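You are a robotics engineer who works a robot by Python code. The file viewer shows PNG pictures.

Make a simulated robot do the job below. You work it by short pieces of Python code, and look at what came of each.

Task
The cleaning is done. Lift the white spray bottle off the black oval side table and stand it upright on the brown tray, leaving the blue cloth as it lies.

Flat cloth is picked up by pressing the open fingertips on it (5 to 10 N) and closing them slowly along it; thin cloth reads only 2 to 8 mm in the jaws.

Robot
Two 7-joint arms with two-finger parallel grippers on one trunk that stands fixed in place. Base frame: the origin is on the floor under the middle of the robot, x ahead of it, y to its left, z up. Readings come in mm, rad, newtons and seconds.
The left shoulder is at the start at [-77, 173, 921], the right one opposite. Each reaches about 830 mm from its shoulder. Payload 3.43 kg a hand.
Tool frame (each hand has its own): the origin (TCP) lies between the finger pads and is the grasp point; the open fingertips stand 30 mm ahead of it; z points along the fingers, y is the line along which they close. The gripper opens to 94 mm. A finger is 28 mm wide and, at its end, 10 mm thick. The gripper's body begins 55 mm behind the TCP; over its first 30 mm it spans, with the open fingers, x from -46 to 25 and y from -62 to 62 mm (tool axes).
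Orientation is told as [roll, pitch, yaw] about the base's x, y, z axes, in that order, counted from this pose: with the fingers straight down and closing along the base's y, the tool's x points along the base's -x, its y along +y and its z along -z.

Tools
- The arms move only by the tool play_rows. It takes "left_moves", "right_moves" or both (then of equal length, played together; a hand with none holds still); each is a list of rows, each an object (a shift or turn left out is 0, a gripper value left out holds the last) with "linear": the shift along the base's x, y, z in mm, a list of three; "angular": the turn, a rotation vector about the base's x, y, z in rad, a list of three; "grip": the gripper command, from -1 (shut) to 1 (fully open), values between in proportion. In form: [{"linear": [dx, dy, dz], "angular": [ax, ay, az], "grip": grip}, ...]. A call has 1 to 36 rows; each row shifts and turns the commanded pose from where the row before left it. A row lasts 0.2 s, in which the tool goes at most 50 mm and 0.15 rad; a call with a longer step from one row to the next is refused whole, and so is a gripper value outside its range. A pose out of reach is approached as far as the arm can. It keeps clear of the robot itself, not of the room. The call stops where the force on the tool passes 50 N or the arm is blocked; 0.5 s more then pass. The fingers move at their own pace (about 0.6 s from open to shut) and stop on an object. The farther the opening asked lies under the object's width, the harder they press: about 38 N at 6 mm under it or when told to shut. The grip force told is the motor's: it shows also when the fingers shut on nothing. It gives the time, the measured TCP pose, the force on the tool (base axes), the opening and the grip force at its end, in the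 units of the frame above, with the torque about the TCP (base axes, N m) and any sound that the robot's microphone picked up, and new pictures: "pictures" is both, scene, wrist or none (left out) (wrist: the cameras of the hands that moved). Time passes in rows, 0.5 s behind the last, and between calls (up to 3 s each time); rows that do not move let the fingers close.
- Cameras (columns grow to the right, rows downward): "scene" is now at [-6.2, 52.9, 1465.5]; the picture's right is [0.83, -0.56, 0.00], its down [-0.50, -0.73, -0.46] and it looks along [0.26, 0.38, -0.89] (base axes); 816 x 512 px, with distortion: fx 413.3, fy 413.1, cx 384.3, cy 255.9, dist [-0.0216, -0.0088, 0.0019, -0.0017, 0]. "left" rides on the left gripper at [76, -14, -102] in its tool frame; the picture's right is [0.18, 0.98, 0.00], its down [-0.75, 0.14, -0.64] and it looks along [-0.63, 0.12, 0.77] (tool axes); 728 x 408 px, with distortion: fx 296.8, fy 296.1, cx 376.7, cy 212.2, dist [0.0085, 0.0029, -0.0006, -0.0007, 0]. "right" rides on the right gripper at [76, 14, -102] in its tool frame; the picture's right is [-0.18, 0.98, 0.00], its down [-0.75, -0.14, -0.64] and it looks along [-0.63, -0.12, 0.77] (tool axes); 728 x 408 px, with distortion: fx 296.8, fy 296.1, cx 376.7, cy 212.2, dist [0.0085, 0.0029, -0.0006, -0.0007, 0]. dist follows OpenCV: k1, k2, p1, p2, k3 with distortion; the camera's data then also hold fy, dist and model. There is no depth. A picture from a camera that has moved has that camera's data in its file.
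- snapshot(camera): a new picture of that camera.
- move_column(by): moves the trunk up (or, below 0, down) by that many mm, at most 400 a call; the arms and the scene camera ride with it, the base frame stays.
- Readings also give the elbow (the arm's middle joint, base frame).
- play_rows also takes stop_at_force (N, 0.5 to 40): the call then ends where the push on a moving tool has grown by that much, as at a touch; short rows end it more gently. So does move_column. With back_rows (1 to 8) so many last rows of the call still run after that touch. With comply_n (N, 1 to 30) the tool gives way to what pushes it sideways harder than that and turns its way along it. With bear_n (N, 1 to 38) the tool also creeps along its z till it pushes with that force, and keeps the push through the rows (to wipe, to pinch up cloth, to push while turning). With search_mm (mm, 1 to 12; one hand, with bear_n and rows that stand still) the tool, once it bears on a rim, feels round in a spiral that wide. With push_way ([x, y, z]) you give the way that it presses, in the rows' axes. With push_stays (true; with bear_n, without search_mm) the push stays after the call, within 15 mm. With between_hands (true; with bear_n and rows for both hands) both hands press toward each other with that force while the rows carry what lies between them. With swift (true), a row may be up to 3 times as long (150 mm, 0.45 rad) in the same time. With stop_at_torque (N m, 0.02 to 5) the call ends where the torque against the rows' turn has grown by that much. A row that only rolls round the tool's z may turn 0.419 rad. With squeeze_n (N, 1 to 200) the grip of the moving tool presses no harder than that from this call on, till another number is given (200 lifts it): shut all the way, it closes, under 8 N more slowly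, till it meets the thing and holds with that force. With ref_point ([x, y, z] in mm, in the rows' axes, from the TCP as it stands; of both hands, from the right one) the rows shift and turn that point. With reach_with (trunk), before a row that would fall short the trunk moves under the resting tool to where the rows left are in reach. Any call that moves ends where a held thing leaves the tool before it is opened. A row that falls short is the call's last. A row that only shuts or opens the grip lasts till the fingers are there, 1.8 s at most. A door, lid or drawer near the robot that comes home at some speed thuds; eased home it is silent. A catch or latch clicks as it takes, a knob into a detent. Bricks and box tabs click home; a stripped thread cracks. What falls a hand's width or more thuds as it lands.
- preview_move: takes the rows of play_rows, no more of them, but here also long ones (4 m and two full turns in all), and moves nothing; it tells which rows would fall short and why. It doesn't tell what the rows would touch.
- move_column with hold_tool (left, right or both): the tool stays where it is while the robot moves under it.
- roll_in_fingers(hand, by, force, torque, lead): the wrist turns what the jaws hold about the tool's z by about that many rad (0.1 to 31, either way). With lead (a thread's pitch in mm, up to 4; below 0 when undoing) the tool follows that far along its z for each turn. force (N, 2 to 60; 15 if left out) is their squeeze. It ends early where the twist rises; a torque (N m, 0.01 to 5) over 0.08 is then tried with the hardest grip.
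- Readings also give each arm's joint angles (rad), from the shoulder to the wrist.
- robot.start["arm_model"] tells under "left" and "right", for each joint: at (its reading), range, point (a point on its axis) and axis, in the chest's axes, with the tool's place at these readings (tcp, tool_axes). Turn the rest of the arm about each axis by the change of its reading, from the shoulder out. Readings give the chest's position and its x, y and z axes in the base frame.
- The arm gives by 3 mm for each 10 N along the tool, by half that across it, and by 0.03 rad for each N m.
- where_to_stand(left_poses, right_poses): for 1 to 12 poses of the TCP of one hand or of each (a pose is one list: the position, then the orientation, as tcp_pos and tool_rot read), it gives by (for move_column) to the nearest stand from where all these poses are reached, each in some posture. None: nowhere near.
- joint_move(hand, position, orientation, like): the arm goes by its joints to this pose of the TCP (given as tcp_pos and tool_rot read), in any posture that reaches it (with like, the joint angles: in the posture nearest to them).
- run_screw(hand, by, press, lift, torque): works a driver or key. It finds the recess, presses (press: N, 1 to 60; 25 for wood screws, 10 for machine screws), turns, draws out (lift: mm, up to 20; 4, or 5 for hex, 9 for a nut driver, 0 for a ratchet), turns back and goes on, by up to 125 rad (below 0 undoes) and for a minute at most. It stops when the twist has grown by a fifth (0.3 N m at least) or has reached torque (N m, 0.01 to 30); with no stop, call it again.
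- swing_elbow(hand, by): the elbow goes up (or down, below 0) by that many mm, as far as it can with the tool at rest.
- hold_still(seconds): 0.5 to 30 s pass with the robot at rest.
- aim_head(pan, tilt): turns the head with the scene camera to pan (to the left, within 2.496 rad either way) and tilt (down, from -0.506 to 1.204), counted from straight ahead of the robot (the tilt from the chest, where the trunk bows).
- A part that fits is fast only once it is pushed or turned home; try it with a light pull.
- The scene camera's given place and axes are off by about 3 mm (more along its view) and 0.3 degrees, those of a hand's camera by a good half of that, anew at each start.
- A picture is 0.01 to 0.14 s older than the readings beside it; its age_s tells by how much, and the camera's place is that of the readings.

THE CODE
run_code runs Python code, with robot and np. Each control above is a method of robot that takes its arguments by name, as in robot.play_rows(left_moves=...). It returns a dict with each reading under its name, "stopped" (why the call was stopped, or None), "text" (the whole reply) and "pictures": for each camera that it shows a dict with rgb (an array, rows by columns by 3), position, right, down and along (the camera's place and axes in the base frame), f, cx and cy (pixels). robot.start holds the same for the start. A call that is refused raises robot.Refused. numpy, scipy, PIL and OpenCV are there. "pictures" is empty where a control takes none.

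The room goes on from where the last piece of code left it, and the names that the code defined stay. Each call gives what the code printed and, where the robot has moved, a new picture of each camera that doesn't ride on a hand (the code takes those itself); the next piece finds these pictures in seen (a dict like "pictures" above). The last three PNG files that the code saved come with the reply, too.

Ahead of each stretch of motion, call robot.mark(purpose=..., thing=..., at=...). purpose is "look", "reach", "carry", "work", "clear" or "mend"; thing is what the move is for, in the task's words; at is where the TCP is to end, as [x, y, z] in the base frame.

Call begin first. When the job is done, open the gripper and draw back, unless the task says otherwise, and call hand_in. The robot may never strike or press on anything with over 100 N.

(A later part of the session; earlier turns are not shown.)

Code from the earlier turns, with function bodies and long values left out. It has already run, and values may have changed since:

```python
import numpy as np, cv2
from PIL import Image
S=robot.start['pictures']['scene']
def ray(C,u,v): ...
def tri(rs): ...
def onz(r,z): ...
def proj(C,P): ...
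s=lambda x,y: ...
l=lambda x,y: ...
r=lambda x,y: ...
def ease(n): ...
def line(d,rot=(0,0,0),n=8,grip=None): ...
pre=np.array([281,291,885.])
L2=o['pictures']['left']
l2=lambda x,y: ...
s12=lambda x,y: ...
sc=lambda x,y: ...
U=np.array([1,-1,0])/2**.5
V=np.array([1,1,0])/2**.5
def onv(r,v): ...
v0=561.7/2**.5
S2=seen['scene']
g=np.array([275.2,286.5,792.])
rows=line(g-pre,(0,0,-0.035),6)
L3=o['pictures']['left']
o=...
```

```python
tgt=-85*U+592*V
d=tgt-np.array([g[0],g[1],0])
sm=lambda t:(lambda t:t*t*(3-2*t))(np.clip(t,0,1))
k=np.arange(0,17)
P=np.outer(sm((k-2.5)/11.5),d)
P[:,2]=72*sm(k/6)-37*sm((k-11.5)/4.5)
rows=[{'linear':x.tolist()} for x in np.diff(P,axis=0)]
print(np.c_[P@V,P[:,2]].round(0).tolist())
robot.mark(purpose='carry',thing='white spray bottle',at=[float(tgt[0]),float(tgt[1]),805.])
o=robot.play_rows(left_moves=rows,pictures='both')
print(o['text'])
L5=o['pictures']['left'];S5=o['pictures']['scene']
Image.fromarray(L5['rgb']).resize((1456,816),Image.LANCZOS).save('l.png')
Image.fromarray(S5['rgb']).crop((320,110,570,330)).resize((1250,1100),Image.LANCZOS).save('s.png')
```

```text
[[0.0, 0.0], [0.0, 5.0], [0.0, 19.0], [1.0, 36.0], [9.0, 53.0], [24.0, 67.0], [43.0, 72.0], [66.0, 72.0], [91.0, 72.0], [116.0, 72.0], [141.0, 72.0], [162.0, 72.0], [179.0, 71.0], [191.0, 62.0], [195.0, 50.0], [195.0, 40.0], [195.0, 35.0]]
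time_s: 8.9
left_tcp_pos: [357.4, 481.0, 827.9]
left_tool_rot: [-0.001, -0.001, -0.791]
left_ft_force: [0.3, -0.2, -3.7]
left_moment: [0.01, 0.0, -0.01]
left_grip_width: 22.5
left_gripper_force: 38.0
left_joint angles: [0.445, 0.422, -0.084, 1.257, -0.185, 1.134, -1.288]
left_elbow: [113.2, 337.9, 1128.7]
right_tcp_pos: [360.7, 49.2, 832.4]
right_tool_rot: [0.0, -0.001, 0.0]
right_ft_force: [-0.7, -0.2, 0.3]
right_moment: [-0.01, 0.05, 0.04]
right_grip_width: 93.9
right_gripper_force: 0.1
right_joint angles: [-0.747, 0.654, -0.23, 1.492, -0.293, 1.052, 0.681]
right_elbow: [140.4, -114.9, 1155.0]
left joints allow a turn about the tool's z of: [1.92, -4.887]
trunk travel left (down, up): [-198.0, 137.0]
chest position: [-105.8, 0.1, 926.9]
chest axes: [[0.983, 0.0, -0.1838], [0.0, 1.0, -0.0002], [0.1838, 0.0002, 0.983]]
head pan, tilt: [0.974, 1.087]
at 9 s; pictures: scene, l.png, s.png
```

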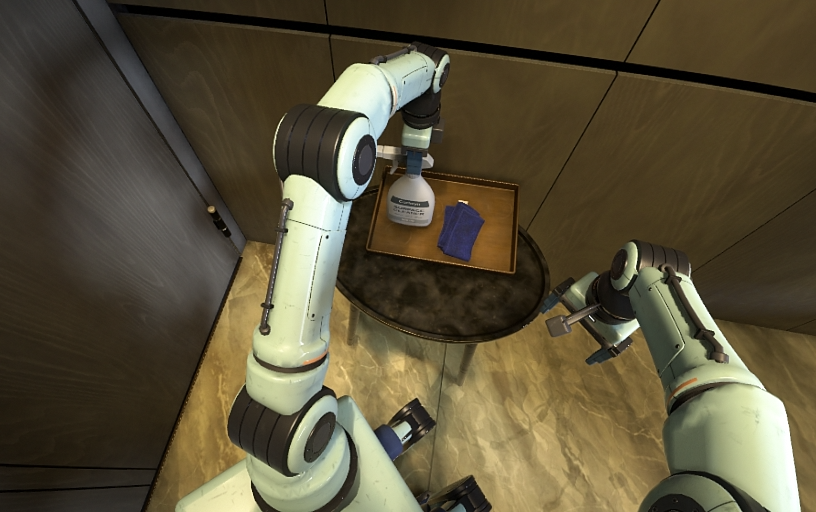

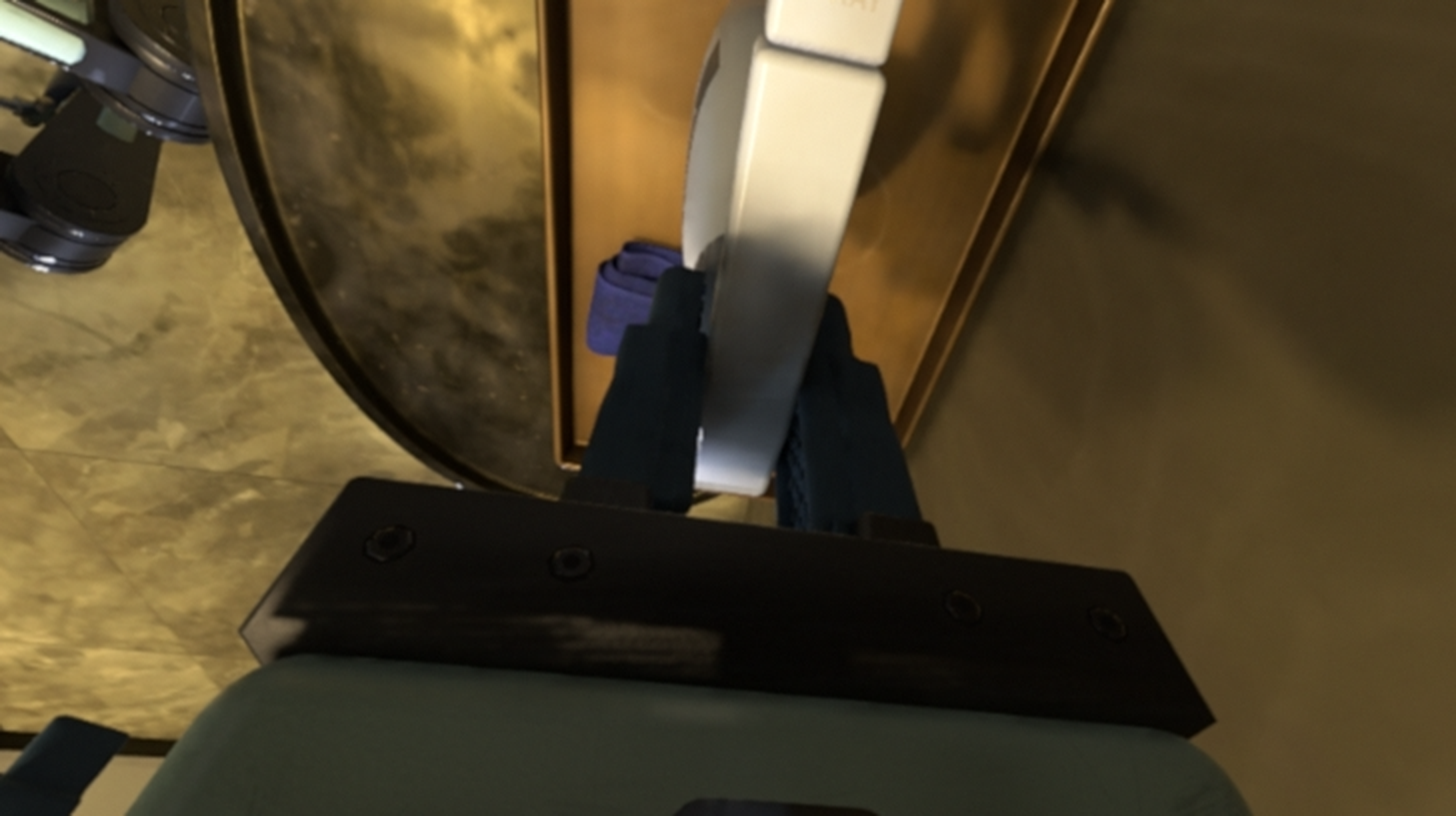

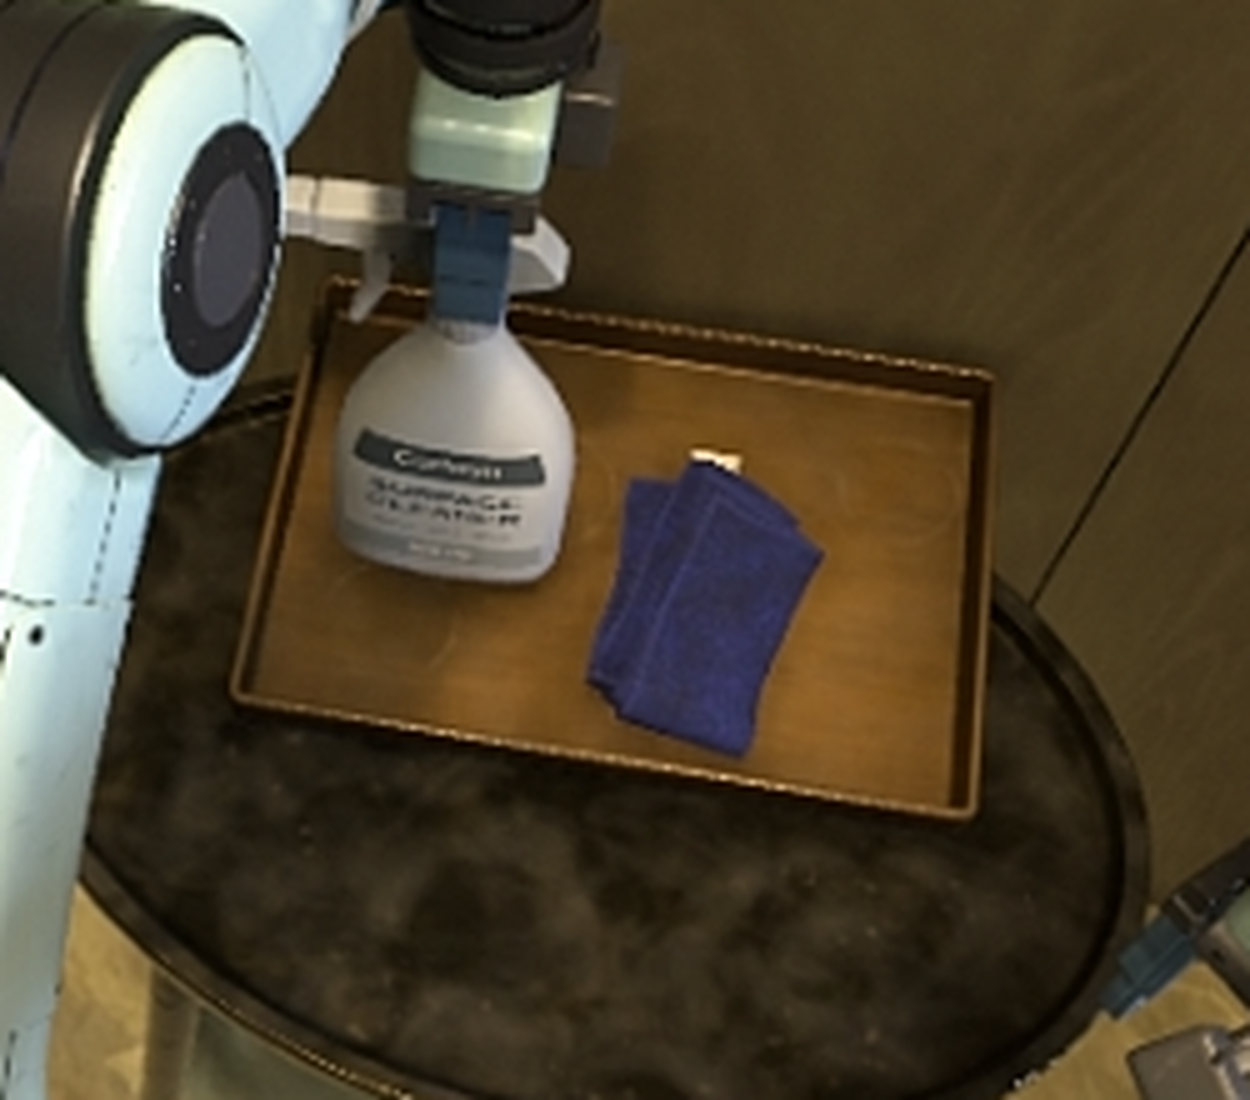

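```python
rows=[{'linear':[0,0,-4.5]}]*3+[{'linear':[0,0,-2]}]*12
o=robot.play_rows(left_moves=rows,stop_at_force=3.5,pictures='both')
print(o['stopped']);print(o['text'][:500])
L6=o['pictures']['left'];S6=o['pictures']['scene']
Image.fromarray(L6['rgb']).resize((1456,816),Image.LANCZOS).save('l.png')
Image.fromarray(S6['rgb']).crop((320,110,570,330)).resize((1250,1100),Image.LANCZOS).save('s.png')
```

```text
stopped in row 10 (left hand): the force on the tool changed by as much as was asked; the commanded pose now lies on the row's line, as far along as the tool got
time_s: 11.4
left_tcp_pos: [357.5, 478.6, 805.2]
left_tool_rot: [-0.001, -0.001, -0.791]
left_ft_force: [-1.0, -0.4, -3.1]
left_moment: [-0.01, -0.02, 0.03]
left_grip_width: 22.5
left_gripper_force: 37.9
left_joint angles: [0.456, 0.449, -0.086, 1.286, -0.185, 1.077, -1.288]
left_elbow: [114.6, 340.4, 1121.6]
right_tcp_pos: [360.6, 49.1, 832.4]
right_tool_rot: [0.0, -0.001, 0.0]
right_ft_force: [-0.6, 0.7, -0.6]
right_moment: [-0.01, 0.0, -0.05]
right_grip_width: 93.9
right_gripper_force: 0.2
ri
at 11 s; pictures: scene, l.png, s.png
```

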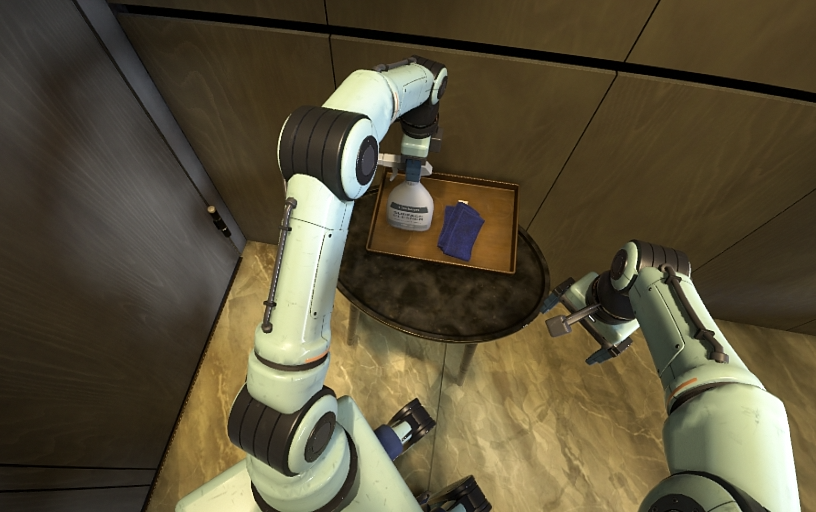

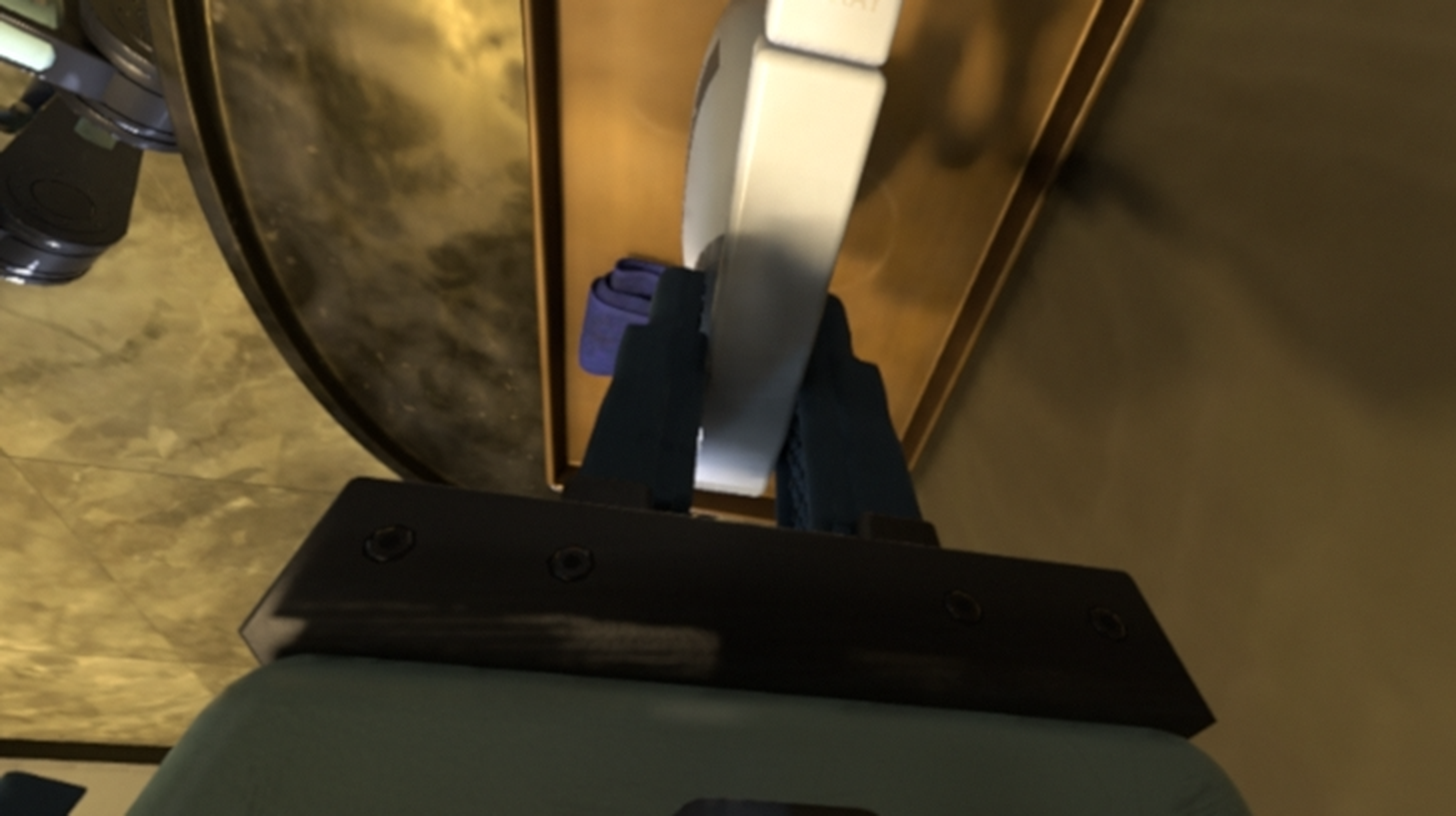

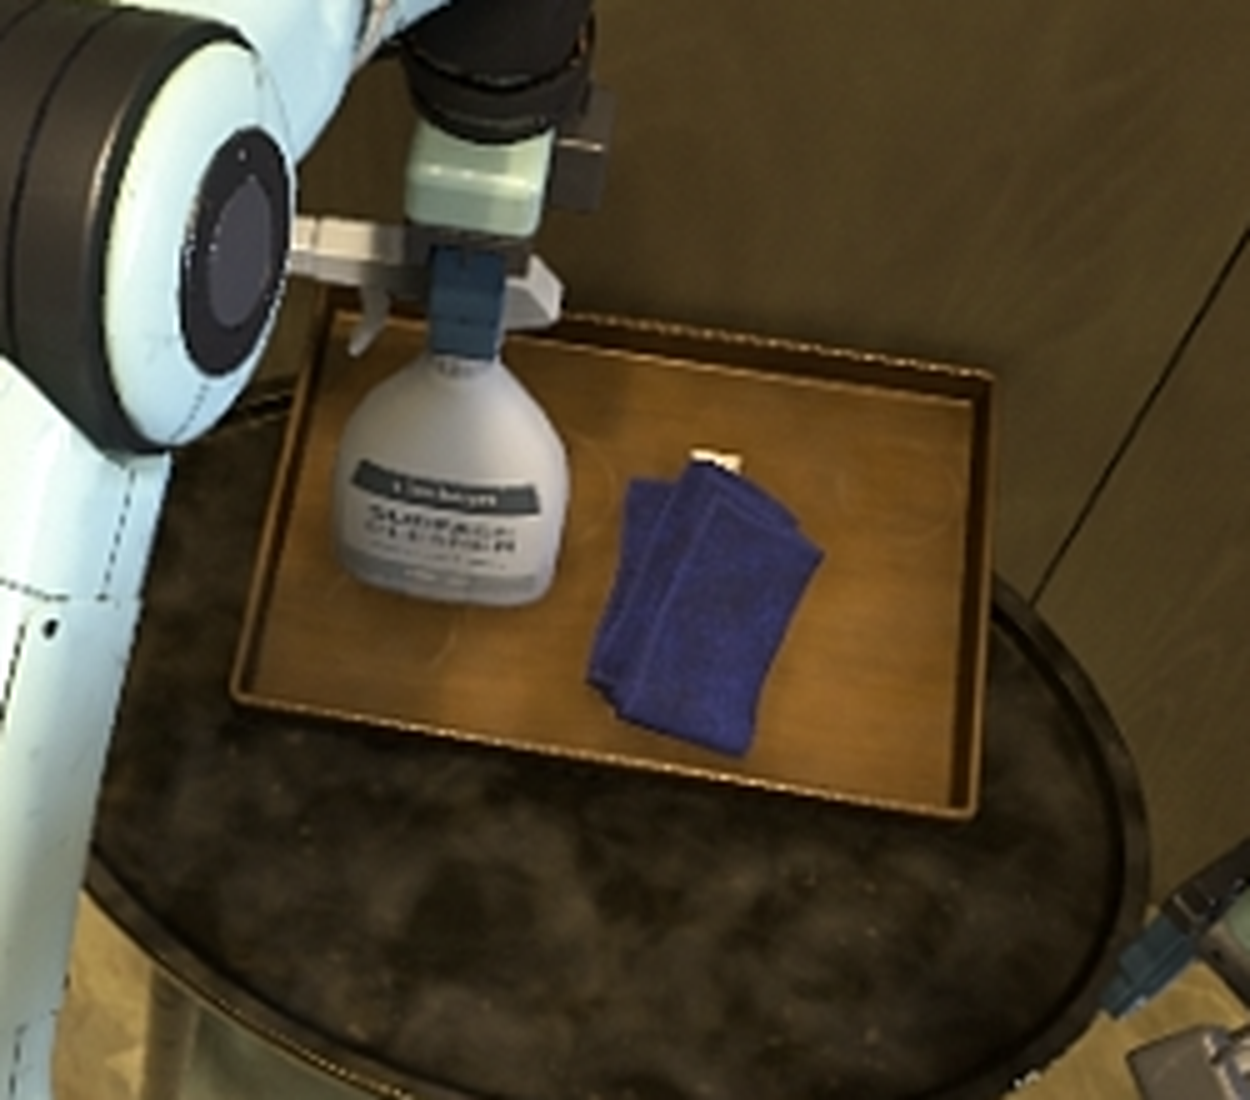

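```python
o=robot.play_rows(left_moves=[{'linear':[0,0,-0.8]},{'linear':[0,0,-0.7]},{},{}])
print(o['stopped']);print(o['text'][:330])
```

```text
None
time_s: 12.2
left_tcp_pos: [357.4, 478.7, 805.1]
left_tool_rot: [-0.001, -0.001, -0.791]
left_ft_force: [-0.2, 0.6, 2.1]
left_mean force: [-1.34, -0.76, 1.76]
left_moment: [-0.02, -0.01, -0.01]
left_grip_width: 22.5
left_gripper_force: 37.8
left_joint angles: [0.456, 0.45, -0.086, 1.285, -0.183, 1.077, -1.29]
left_elbow: [114.6,
at 12 s; pictures: scene
```

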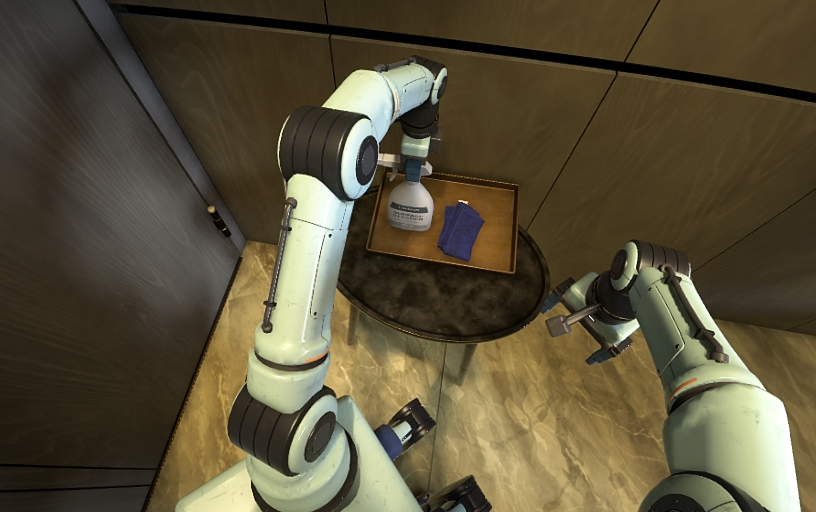

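```python
k=np.arange(0,9)
P=np.outer(sm((k-4)/4),[0,-50,0]);P[:,2]=135*sm(k/8)
robot.mark(purpose='clear',thing='white spray bottle',at=(np.array(o['left_tcp_pos'])+P[-1]).tolist())
rows=[{'grip':x} for x in (-0.45,-0.3,-0.1,0.5)]+[{'linear':x.tolist(),'grip':1} for x in np.diff(P,axis=0)]
o=robot.play_rows(left_moves=rows,pictures='both')
print(o['stopped']);print(o['text'])
L7=o['pictures']['left'];S7=o['pictures']['scene']
Image.fromarray(L7['rgb']).resize((1456,816),Image.LANCZOS).save('l.png')
Image.fromarray(S7['rgb']).crop((320,110,570,330)).resize((1250,1100),Image.LANCZOS).save('s.png')
```

```text
None
time_s: 16.3
left_tcp_pos: [357.1, 429.9, 938.7]
left_tool_rot: [0.002, -0.003, -0.79]
left_ft_force: [-0.3, 0.6, 0.3]
left_moment: [0.02, 0.0, 0.04]
left_grip_width: 93.8
left_gripper_force: 0.1
left_joint angles: [0.305, 0.262, -0.054, 1.203, -0.244, 1.377, -1.168]
left_elbow: [82.6, 312.7, 1165.3]
right_tcp_pos: [360.5, 49.0, 832.4]
right_tool_rot: [0.0, -0.001, 0.002]
right_ft_force: [0.7, 0.3, -0.5]
right_moment: [-0.02, 0.01, 0.01]
right_grip_width: 93.9
right_gripper_force: 0.1
right_joint angles: [-0.747, 0.654, -0.23, 1.492, -0.293, 1.052, 0.681]
right_elbow: [140.4, -114.9, 1155.0]
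left joints allow a turn about the tool's z of: [1.92, -4.363]
trunk travel left (down, up): [-198.0, 137.0]
chest position: [-106.0, -0.2, 926.9]
chest axes: [[0.983, 0.0, -0.1836], [0.0, 1.0, 0.0001], [0.1836, -0.0001, 0.983]]
head pan, tilt: [0.974, 1.087]
at 16 s; pictures: scene, l.png, s.png
```

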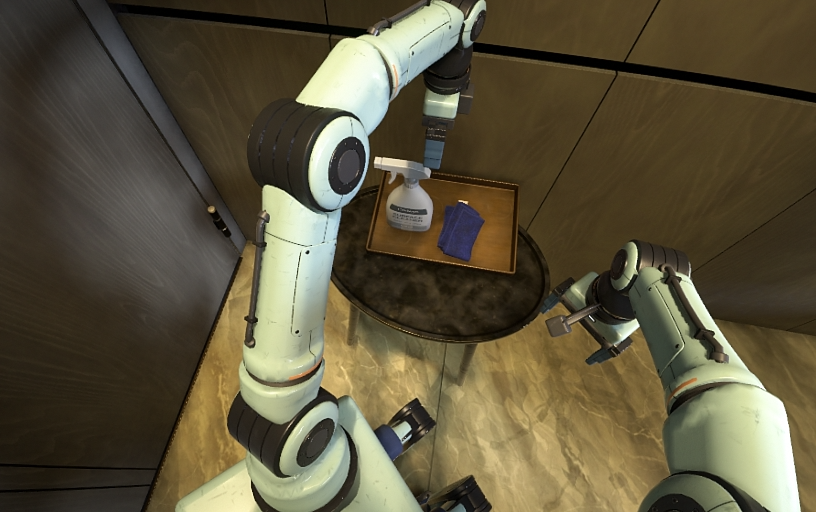

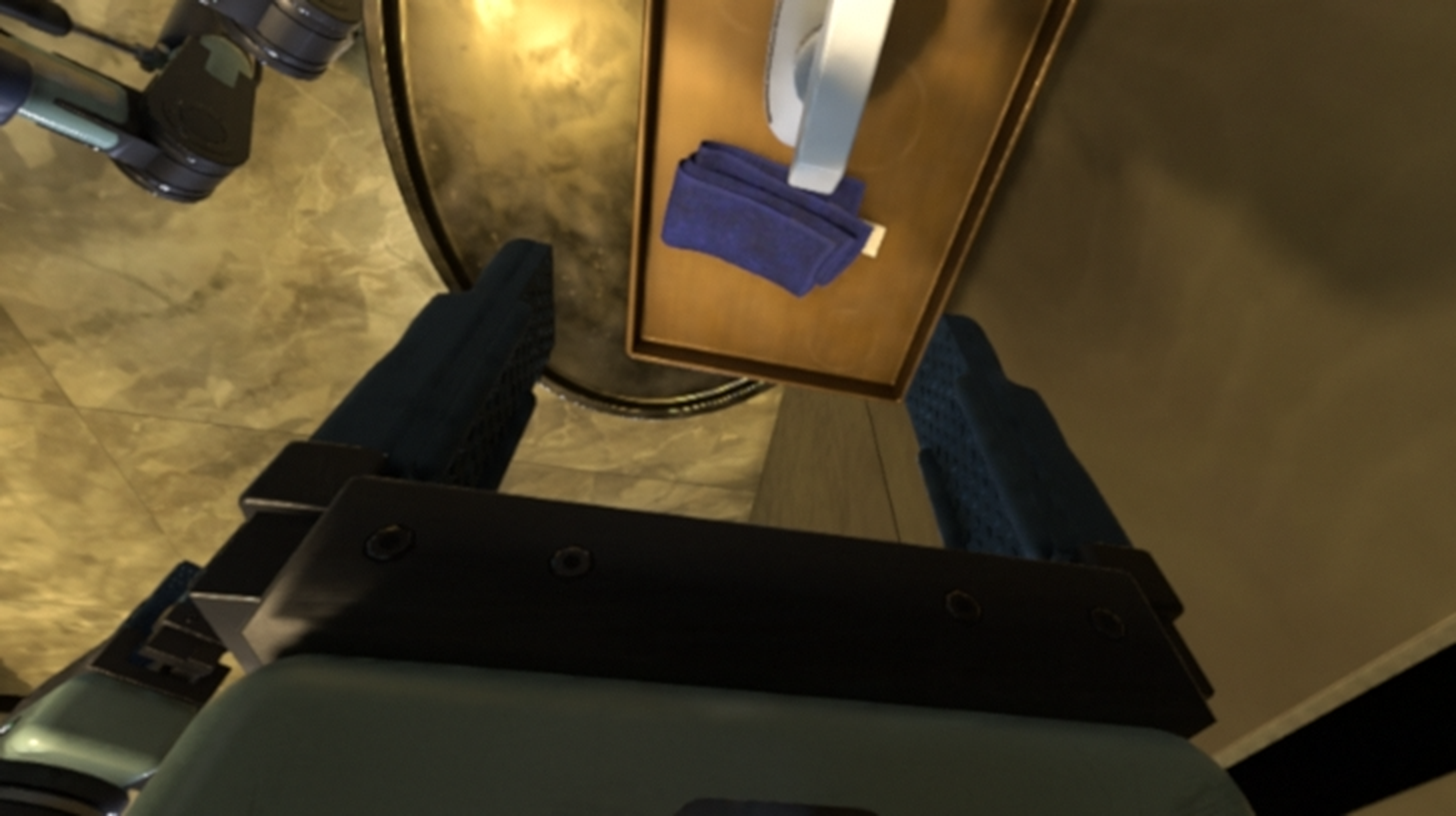

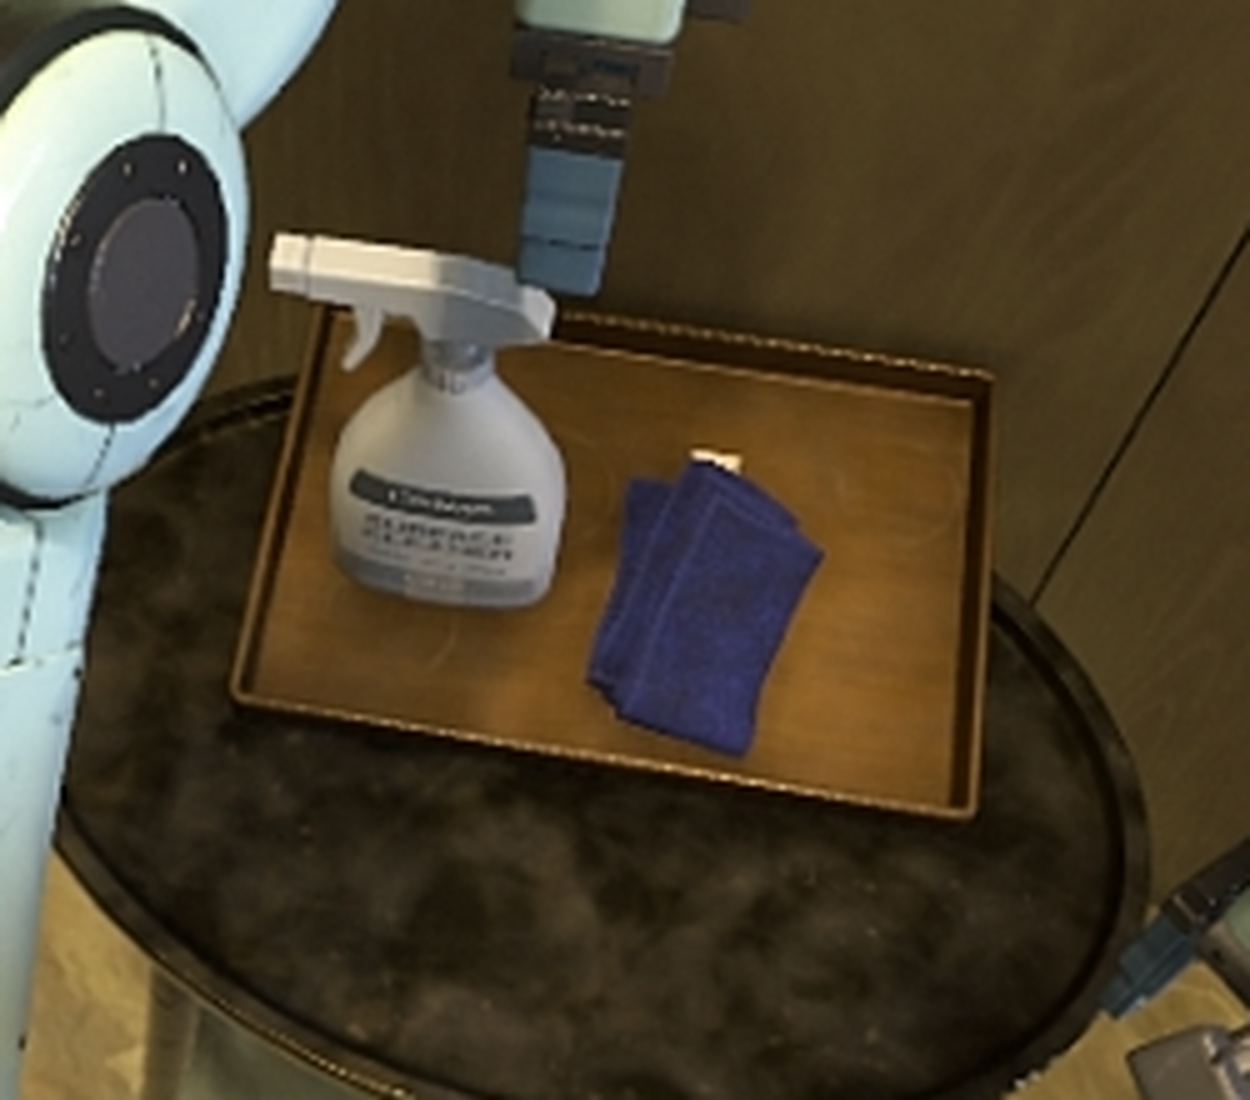

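Request:
hand_in()

```text
Handed in.
```

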